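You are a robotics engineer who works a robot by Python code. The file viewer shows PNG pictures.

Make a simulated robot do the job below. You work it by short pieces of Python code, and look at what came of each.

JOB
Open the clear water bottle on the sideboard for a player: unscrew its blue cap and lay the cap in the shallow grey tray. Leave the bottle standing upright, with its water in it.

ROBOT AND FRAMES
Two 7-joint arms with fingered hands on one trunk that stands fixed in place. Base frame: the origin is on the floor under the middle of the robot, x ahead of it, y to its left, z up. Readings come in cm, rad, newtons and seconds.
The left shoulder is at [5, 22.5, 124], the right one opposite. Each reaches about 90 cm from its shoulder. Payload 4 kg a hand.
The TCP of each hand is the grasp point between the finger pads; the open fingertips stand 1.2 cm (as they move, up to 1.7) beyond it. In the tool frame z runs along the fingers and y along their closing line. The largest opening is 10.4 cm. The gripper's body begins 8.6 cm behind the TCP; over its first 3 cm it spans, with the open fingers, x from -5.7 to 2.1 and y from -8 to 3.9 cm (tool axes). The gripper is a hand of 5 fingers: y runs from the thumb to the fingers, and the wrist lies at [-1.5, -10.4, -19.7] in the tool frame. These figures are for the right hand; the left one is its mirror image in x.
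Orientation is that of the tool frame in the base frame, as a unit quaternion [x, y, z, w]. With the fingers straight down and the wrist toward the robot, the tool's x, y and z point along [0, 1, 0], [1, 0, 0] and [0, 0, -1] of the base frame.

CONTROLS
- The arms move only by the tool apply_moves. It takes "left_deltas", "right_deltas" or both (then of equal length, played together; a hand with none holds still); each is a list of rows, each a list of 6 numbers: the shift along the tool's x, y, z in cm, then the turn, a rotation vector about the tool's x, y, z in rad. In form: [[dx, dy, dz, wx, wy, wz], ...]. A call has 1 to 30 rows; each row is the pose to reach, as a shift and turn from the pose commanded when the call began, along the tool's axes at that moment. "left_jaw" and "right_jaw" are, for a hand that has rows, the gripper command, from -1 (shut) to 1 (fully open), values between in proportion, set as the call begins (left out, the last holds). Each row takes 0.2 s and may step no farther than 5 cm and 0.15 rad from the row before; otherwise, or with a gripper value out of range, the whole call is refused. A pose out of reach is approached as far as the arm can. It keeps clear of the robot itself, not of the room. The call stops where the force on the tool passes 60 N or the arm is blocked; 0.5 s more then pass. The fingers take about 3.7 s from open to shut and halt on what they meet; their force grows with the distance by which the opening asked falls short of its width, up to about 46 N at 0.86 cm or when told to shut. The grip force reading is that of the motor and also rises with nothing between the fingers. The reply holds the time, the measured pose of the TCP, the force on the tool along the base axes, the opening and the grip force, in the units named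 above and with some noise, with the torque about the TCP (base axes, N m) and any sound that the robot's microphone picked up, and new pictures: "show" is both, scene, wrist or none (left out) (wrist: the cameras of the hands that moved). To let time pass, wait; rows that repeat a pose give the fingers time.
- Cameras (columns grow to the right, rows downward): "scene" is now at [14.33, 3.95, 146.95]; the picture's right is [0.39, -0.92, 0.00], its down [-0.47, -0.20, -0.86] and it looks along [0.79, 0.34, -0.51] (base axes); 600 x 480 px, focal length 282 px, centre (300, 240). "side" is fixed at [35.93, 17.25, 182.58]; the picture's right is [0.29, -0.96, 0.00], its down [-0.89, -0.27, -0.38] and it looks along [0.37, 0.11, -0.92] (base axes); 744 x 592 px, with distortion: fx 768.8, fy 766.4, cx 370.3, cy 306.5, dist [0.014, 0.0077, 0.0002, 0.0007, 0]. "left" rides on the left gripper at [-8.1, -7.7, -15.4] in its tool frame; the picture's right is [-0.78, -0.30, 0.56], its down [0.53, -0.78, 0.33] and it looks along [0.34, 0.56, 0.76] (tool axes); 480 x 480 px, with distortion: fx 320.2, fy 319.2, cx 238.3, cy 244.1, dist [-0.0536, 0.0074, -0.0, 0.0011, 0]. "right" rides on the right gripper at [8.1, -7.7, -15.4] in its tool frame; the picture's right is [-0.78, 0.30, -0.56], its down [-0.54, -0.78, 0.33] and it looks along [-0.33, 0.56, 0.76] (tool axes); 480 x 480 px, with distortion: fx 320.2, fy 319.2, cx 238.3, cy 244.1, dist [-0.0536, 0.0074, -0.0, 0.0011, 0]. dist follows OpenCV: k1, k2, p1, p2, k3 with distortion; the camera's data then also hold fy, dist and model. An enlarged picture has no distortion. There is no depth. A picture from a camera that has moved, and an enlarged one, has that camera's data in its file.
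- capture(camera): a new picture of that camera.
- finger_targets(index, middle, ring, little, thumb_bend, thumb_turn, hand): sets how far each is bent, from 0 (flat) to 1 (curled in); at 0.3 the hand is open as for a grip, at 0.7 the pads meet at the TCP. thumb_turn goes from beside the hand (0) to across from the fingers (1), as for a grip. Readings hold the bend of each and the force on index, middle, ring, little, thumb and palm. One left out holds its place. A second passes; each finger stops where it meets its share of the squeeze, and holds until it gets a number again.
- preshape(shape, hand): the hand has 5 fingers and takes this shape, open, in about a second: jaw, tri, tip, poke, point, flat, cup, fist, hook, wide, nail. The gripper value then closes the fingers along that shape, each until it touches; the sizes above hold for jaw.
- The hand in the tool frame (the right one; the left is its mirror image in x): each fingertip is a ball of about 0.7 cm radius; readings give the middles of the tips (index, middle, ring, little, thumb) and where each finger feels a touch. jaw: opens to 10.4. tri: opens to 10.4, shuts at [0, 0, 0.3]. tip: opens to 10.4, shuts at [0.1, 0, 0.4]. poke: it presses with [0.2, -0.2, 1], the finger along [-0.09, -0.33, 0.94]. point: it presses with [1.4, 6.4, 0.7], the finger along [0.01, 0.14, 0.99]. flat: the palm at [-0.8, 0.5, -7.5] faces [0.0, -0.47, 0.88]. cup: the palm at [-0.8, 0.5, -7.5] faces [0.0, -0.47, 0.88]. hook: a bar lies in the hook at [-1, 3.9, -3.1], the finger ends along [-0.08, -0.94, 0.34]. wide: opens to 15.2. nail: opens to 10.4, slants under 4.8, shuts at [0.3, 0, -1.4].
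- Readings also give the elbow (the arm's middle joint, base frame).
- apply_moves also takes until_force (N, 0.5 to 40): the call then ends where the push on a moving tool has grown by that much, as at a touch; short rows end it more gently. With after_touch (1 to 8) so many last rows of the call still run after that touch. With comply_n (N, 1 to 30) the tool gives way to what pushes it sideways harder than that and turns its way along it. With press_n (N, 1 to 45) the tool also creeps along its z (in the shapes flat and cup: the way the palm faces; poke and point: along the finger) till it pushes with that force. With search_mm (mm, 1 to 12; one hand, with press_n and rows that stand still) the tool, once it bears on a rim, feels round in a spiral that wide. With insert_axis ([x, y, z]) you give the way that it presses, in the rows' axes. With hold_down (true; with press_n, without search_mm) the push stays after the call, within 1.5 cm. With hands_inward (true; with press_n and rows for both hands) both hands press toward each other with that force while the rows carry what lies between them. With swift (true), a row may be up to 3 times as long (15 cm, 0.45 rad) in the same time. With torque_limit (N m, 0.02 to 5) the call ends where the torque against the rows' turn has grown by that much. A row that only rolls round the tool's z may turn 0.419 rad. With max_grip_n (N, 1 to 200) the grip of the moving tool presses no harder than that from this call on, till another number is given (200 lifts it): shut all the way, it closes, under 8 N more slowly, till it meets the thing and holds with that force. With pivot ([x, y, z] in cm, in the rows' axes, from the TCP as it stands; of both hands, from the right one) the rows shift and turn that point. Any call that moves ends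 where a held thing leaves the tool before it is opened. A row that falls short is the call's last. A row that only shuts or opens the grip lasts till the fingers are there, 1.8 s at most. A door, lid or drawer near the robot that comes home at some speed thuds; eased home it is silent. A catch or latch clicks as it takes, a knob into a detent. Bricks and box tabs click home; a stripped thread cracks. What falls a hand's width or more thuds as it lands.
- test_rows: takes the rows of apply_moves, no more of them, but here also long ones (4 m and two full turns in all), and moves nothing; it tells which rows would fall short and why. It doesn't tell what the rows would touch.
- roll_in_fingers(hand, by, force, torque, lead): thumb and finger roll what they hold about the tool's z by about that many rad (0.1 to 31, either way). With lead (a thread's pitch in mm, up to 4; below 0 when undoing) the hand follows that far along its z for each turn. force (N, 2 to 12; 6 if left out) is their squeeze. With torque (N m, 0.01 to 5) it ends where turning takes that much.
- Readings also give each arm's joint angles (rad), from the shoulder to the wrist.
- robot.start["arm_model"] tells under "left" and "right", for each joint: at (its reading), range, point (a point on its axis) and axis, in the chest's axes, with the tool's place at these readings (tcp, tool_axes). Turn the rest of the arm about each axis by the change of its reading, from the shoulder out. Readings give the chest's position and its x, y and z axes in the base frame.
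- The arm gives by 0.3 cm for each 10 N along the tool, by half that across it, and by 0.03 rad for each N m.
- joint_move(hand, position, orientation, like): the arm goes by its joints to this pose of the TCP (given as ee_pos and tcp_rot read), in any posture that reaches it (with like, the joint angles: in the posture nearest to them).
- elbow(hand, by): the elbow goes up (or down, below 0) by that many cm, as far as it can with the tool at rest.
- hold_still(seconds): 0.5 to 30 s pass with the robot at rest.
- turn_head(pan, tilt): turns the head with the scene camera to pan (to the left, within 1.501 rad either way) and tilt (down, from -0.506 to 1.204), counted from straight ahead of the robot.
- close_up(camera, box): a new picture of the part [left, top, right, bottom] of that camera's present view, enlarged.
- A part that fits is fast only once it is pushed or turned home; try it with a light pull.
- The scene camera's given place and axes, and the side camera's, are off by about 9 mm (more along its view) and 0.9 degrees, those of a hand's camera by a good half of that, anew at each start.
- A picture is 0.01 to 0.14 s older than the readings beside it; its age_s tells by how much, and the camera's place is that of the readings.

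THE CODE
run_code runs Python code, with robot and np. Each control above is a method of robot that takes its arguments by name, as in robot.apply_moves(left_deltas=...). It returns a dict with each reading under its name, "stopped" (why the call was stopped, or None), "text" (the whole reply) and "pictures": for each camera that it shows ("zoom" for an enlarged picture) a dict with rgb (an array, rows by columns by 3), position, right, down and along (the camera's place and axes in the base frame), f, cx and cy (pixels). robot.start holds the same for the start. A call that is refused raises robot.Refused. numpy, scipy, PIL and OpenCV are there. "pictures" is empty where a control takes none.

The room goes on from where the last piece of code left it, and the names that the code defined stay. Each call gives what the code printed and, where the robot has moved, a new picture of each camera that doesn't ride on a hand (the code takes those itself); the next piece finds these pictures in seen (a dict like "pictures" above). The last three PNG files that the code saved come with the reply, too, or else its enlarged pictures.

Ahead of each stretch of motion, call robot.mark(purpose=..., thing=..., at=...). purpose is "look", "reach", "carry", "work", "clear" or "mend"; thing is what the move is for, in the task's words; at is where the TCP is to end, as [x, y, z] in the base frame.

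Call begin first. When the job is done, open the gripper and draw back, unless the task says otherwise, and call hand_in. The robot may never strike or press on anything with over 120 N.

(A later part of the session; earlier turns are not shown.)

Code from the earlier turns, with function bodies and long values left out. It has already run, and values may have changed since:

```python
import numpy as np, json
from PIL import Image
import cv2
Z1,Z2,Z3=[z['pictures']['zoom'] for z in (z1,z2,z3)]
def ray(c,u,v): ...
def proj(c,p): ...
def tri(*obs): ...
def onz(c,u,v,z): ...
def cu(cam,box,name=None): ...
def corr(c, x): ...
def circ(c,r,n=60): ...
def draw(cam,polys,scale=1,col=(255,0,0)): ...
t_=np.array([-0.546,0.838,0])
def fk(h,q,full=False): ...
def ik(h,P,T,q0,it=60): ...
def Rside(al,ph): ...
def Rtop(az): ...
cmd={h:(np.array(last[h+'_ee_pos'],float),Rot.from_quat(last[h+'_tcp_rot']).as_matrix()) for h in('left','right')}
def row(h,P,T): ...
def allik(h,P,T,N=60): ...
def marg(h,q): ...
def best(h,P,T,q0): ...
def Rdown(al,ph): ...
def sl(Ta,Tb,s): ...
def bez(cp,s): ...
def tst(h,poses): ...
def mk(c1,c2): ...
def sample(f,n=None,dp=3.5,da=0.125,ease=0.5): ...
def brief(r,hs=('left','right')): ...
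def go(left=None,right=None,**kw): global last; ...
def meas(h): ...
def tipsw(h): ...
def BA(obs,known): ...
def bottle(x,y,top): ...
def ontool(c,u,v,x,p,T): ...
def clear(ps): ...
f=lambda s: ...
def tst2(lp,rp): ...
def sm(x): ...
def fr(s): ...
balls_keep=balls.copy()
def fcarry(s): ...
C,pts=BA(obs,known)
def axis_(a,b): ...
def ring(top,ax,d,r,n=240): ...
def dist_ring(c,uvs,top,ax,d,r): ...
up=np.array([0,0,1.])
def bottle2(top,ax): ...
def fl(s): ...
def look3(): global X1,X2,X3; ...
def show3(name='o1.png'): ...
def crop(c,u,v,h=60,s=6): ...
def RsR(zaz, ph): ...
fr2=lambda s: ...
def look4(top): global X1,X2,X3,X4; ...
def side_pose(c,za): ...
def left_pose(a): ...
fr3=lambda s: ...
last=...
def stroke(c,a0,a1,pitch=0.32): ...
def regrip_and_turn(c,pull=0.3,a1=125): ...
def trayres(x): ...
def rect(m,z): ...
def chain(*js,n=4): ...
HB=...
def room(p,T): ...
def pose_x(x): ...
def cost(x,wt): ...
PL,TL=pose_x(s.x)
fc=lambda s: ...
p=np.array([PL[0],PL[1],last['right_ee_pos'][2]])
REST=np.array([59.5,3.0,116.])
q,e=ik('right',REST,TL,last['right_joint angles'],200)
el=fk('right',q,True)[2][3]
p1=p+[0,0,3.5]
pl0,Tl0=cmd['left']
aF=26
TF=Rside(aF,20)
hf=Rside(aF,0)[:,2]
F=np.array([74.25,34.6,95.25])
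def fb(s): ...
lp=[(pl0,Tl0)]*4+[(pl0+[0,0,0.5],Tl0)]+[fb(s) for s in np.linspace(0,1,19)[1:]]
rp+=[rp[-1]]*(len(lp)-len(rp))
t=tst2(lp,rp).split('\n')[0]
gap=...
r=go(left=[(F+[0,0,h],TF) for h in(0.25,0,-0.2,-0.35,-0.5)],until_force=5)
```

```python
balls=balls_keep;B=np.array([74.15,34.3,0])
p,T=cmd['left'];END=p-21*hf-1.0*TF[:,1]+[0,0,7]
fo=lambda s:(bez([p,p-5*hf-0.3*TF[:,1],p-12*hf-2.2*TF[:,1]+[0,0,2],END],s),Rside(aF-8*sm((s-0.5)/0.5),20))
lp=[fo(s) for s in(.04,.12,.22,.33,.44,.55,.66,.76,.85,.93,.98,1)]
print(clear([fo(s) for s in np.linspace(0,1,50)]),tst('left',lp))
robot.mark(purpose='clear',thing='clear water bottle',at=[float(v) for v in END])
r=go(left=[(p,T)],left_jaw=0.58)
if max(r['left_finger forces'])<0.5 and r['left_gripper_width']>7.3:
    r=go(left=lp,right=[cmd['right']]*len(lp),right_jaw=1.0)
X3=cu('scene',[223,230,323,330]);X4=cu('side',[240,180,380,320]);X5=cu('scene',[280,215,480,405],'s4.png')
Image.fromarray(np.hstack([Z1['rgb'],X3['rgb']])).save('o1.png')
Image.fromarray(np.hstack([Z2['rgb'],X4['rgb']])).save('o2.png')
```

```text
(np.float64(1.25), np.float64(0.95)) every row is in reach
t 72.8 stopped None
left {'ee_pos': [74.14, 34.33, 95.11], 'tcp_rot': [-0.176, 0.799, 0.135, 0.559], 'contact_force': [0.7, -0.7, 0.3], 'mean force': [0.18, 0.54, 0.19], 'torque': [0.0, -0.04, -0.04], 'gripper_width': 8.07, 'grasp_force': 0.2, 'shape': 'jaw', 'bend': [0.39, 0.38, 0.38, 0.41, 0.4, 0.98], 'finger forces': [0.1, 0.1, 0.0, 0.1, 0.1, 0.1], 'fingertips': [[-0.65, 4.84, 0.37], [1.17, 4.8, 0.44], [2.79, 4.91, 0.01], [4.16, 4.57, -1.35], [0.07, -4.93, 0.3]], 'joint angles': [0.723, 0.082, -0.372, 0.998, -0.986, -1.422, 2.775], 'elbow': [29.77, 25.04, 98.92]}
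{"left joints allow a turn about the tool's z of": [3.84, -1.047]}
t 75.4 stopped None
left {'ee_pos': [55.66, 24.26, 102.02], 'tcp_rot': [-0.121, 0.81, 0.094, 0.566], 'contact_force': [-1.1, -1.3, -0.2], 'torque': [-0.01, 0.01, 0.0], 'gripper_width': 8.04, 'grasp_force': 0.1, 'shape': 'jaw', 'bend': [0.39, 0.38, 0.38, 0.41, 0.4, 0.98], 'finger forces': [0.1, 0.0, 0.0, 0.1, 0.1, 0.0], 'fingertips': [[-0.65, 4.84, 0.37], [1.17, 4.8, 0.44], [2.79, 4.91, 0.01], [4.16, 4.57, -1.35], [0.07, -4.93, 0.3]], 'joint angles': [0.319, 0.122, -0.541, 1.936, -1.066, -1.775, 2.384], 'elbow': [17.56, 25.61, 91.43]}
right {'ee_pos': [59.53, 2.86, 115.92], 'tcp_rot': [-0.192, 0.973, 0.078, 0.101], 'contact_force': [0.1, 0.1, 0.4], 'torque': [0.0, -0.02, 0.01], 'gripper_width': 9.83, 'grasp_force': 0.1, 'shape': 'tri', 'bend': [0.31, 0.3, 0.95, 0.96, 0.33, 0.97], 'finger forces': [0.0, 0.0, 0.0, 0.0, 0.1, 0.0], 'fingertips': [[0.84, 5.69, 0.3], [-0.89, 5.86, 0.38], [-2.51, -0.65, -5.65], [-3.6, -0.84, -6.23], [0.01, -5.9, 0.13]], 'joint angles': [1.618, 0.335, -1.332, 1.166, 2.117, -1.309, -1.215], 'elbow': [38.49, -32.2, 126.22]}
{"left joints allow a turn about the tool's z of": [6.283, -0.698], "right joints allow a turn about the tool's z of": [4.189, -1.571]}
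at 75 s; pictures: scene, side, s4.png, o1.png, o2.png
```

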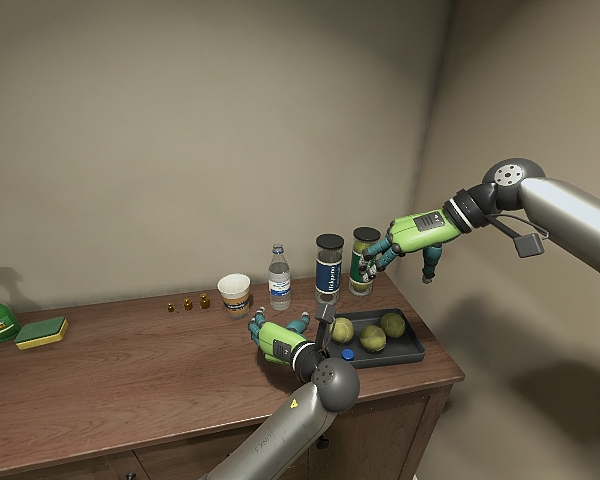

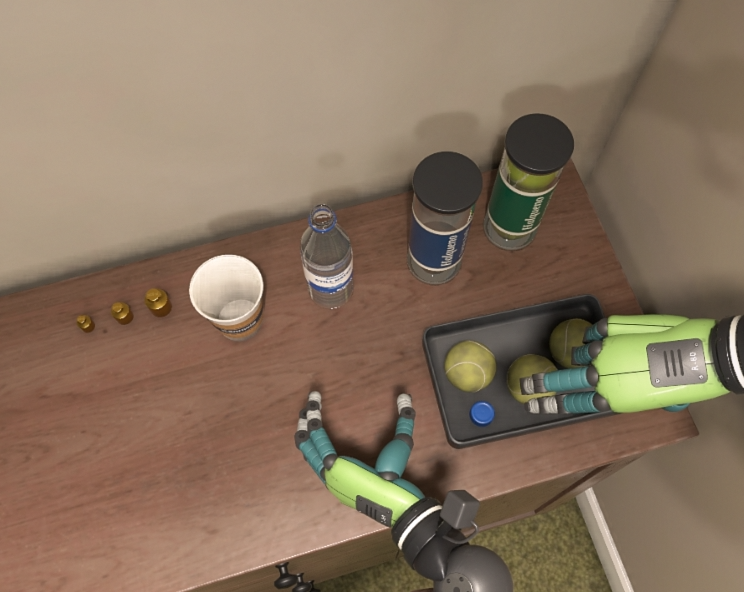

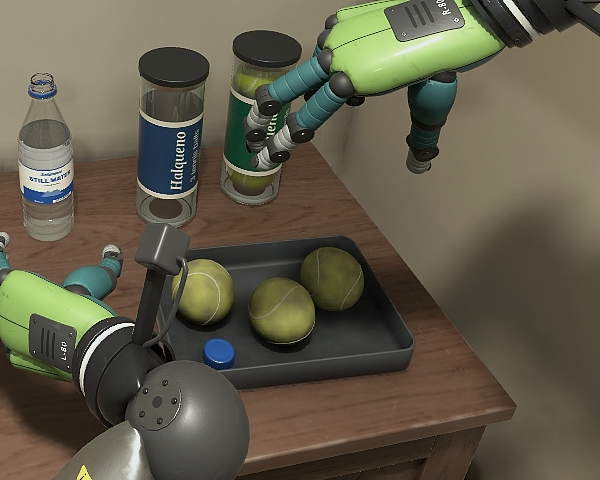

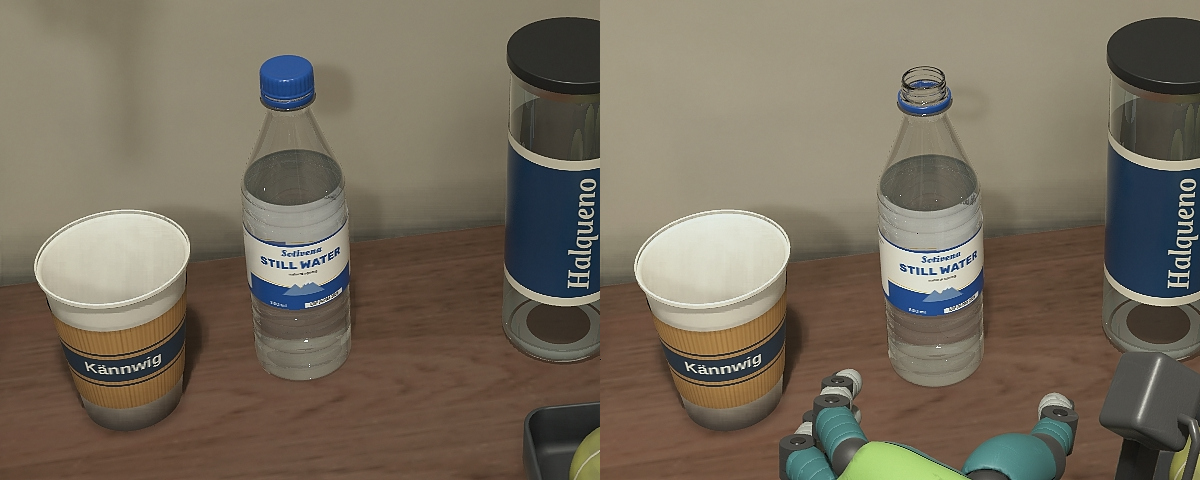

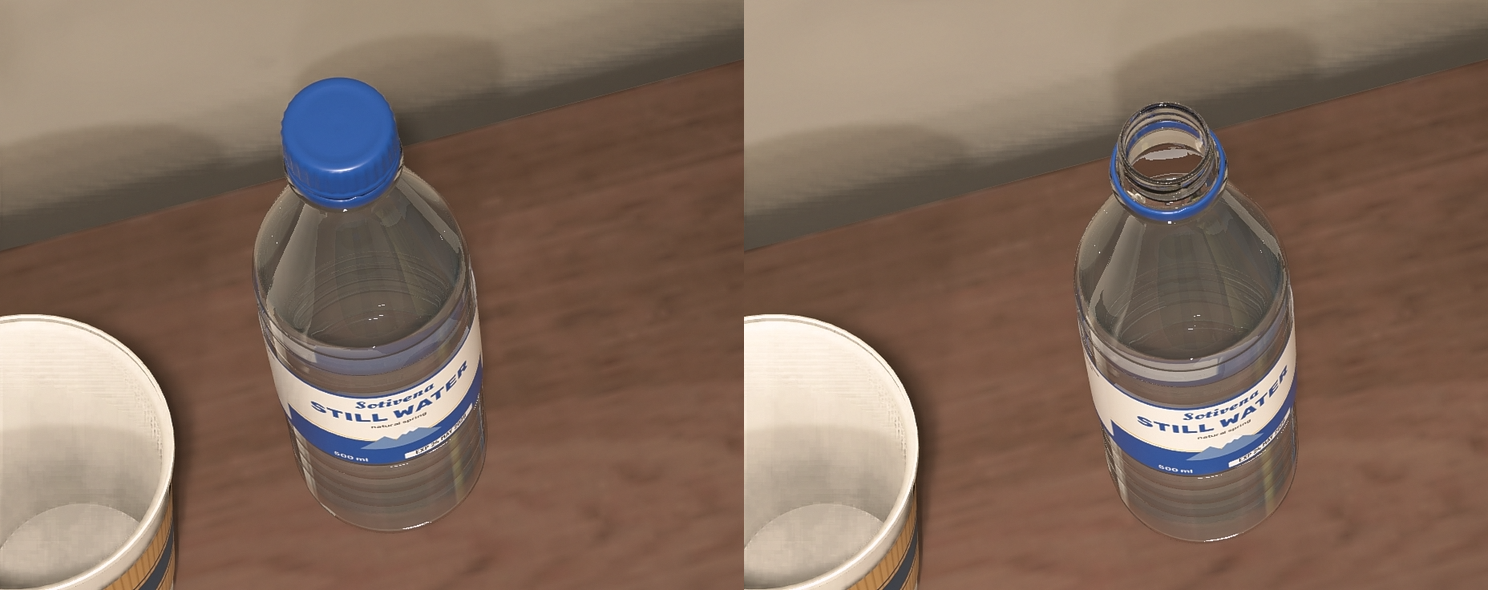

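Request:
hand_in()

```text
Handed in.
```

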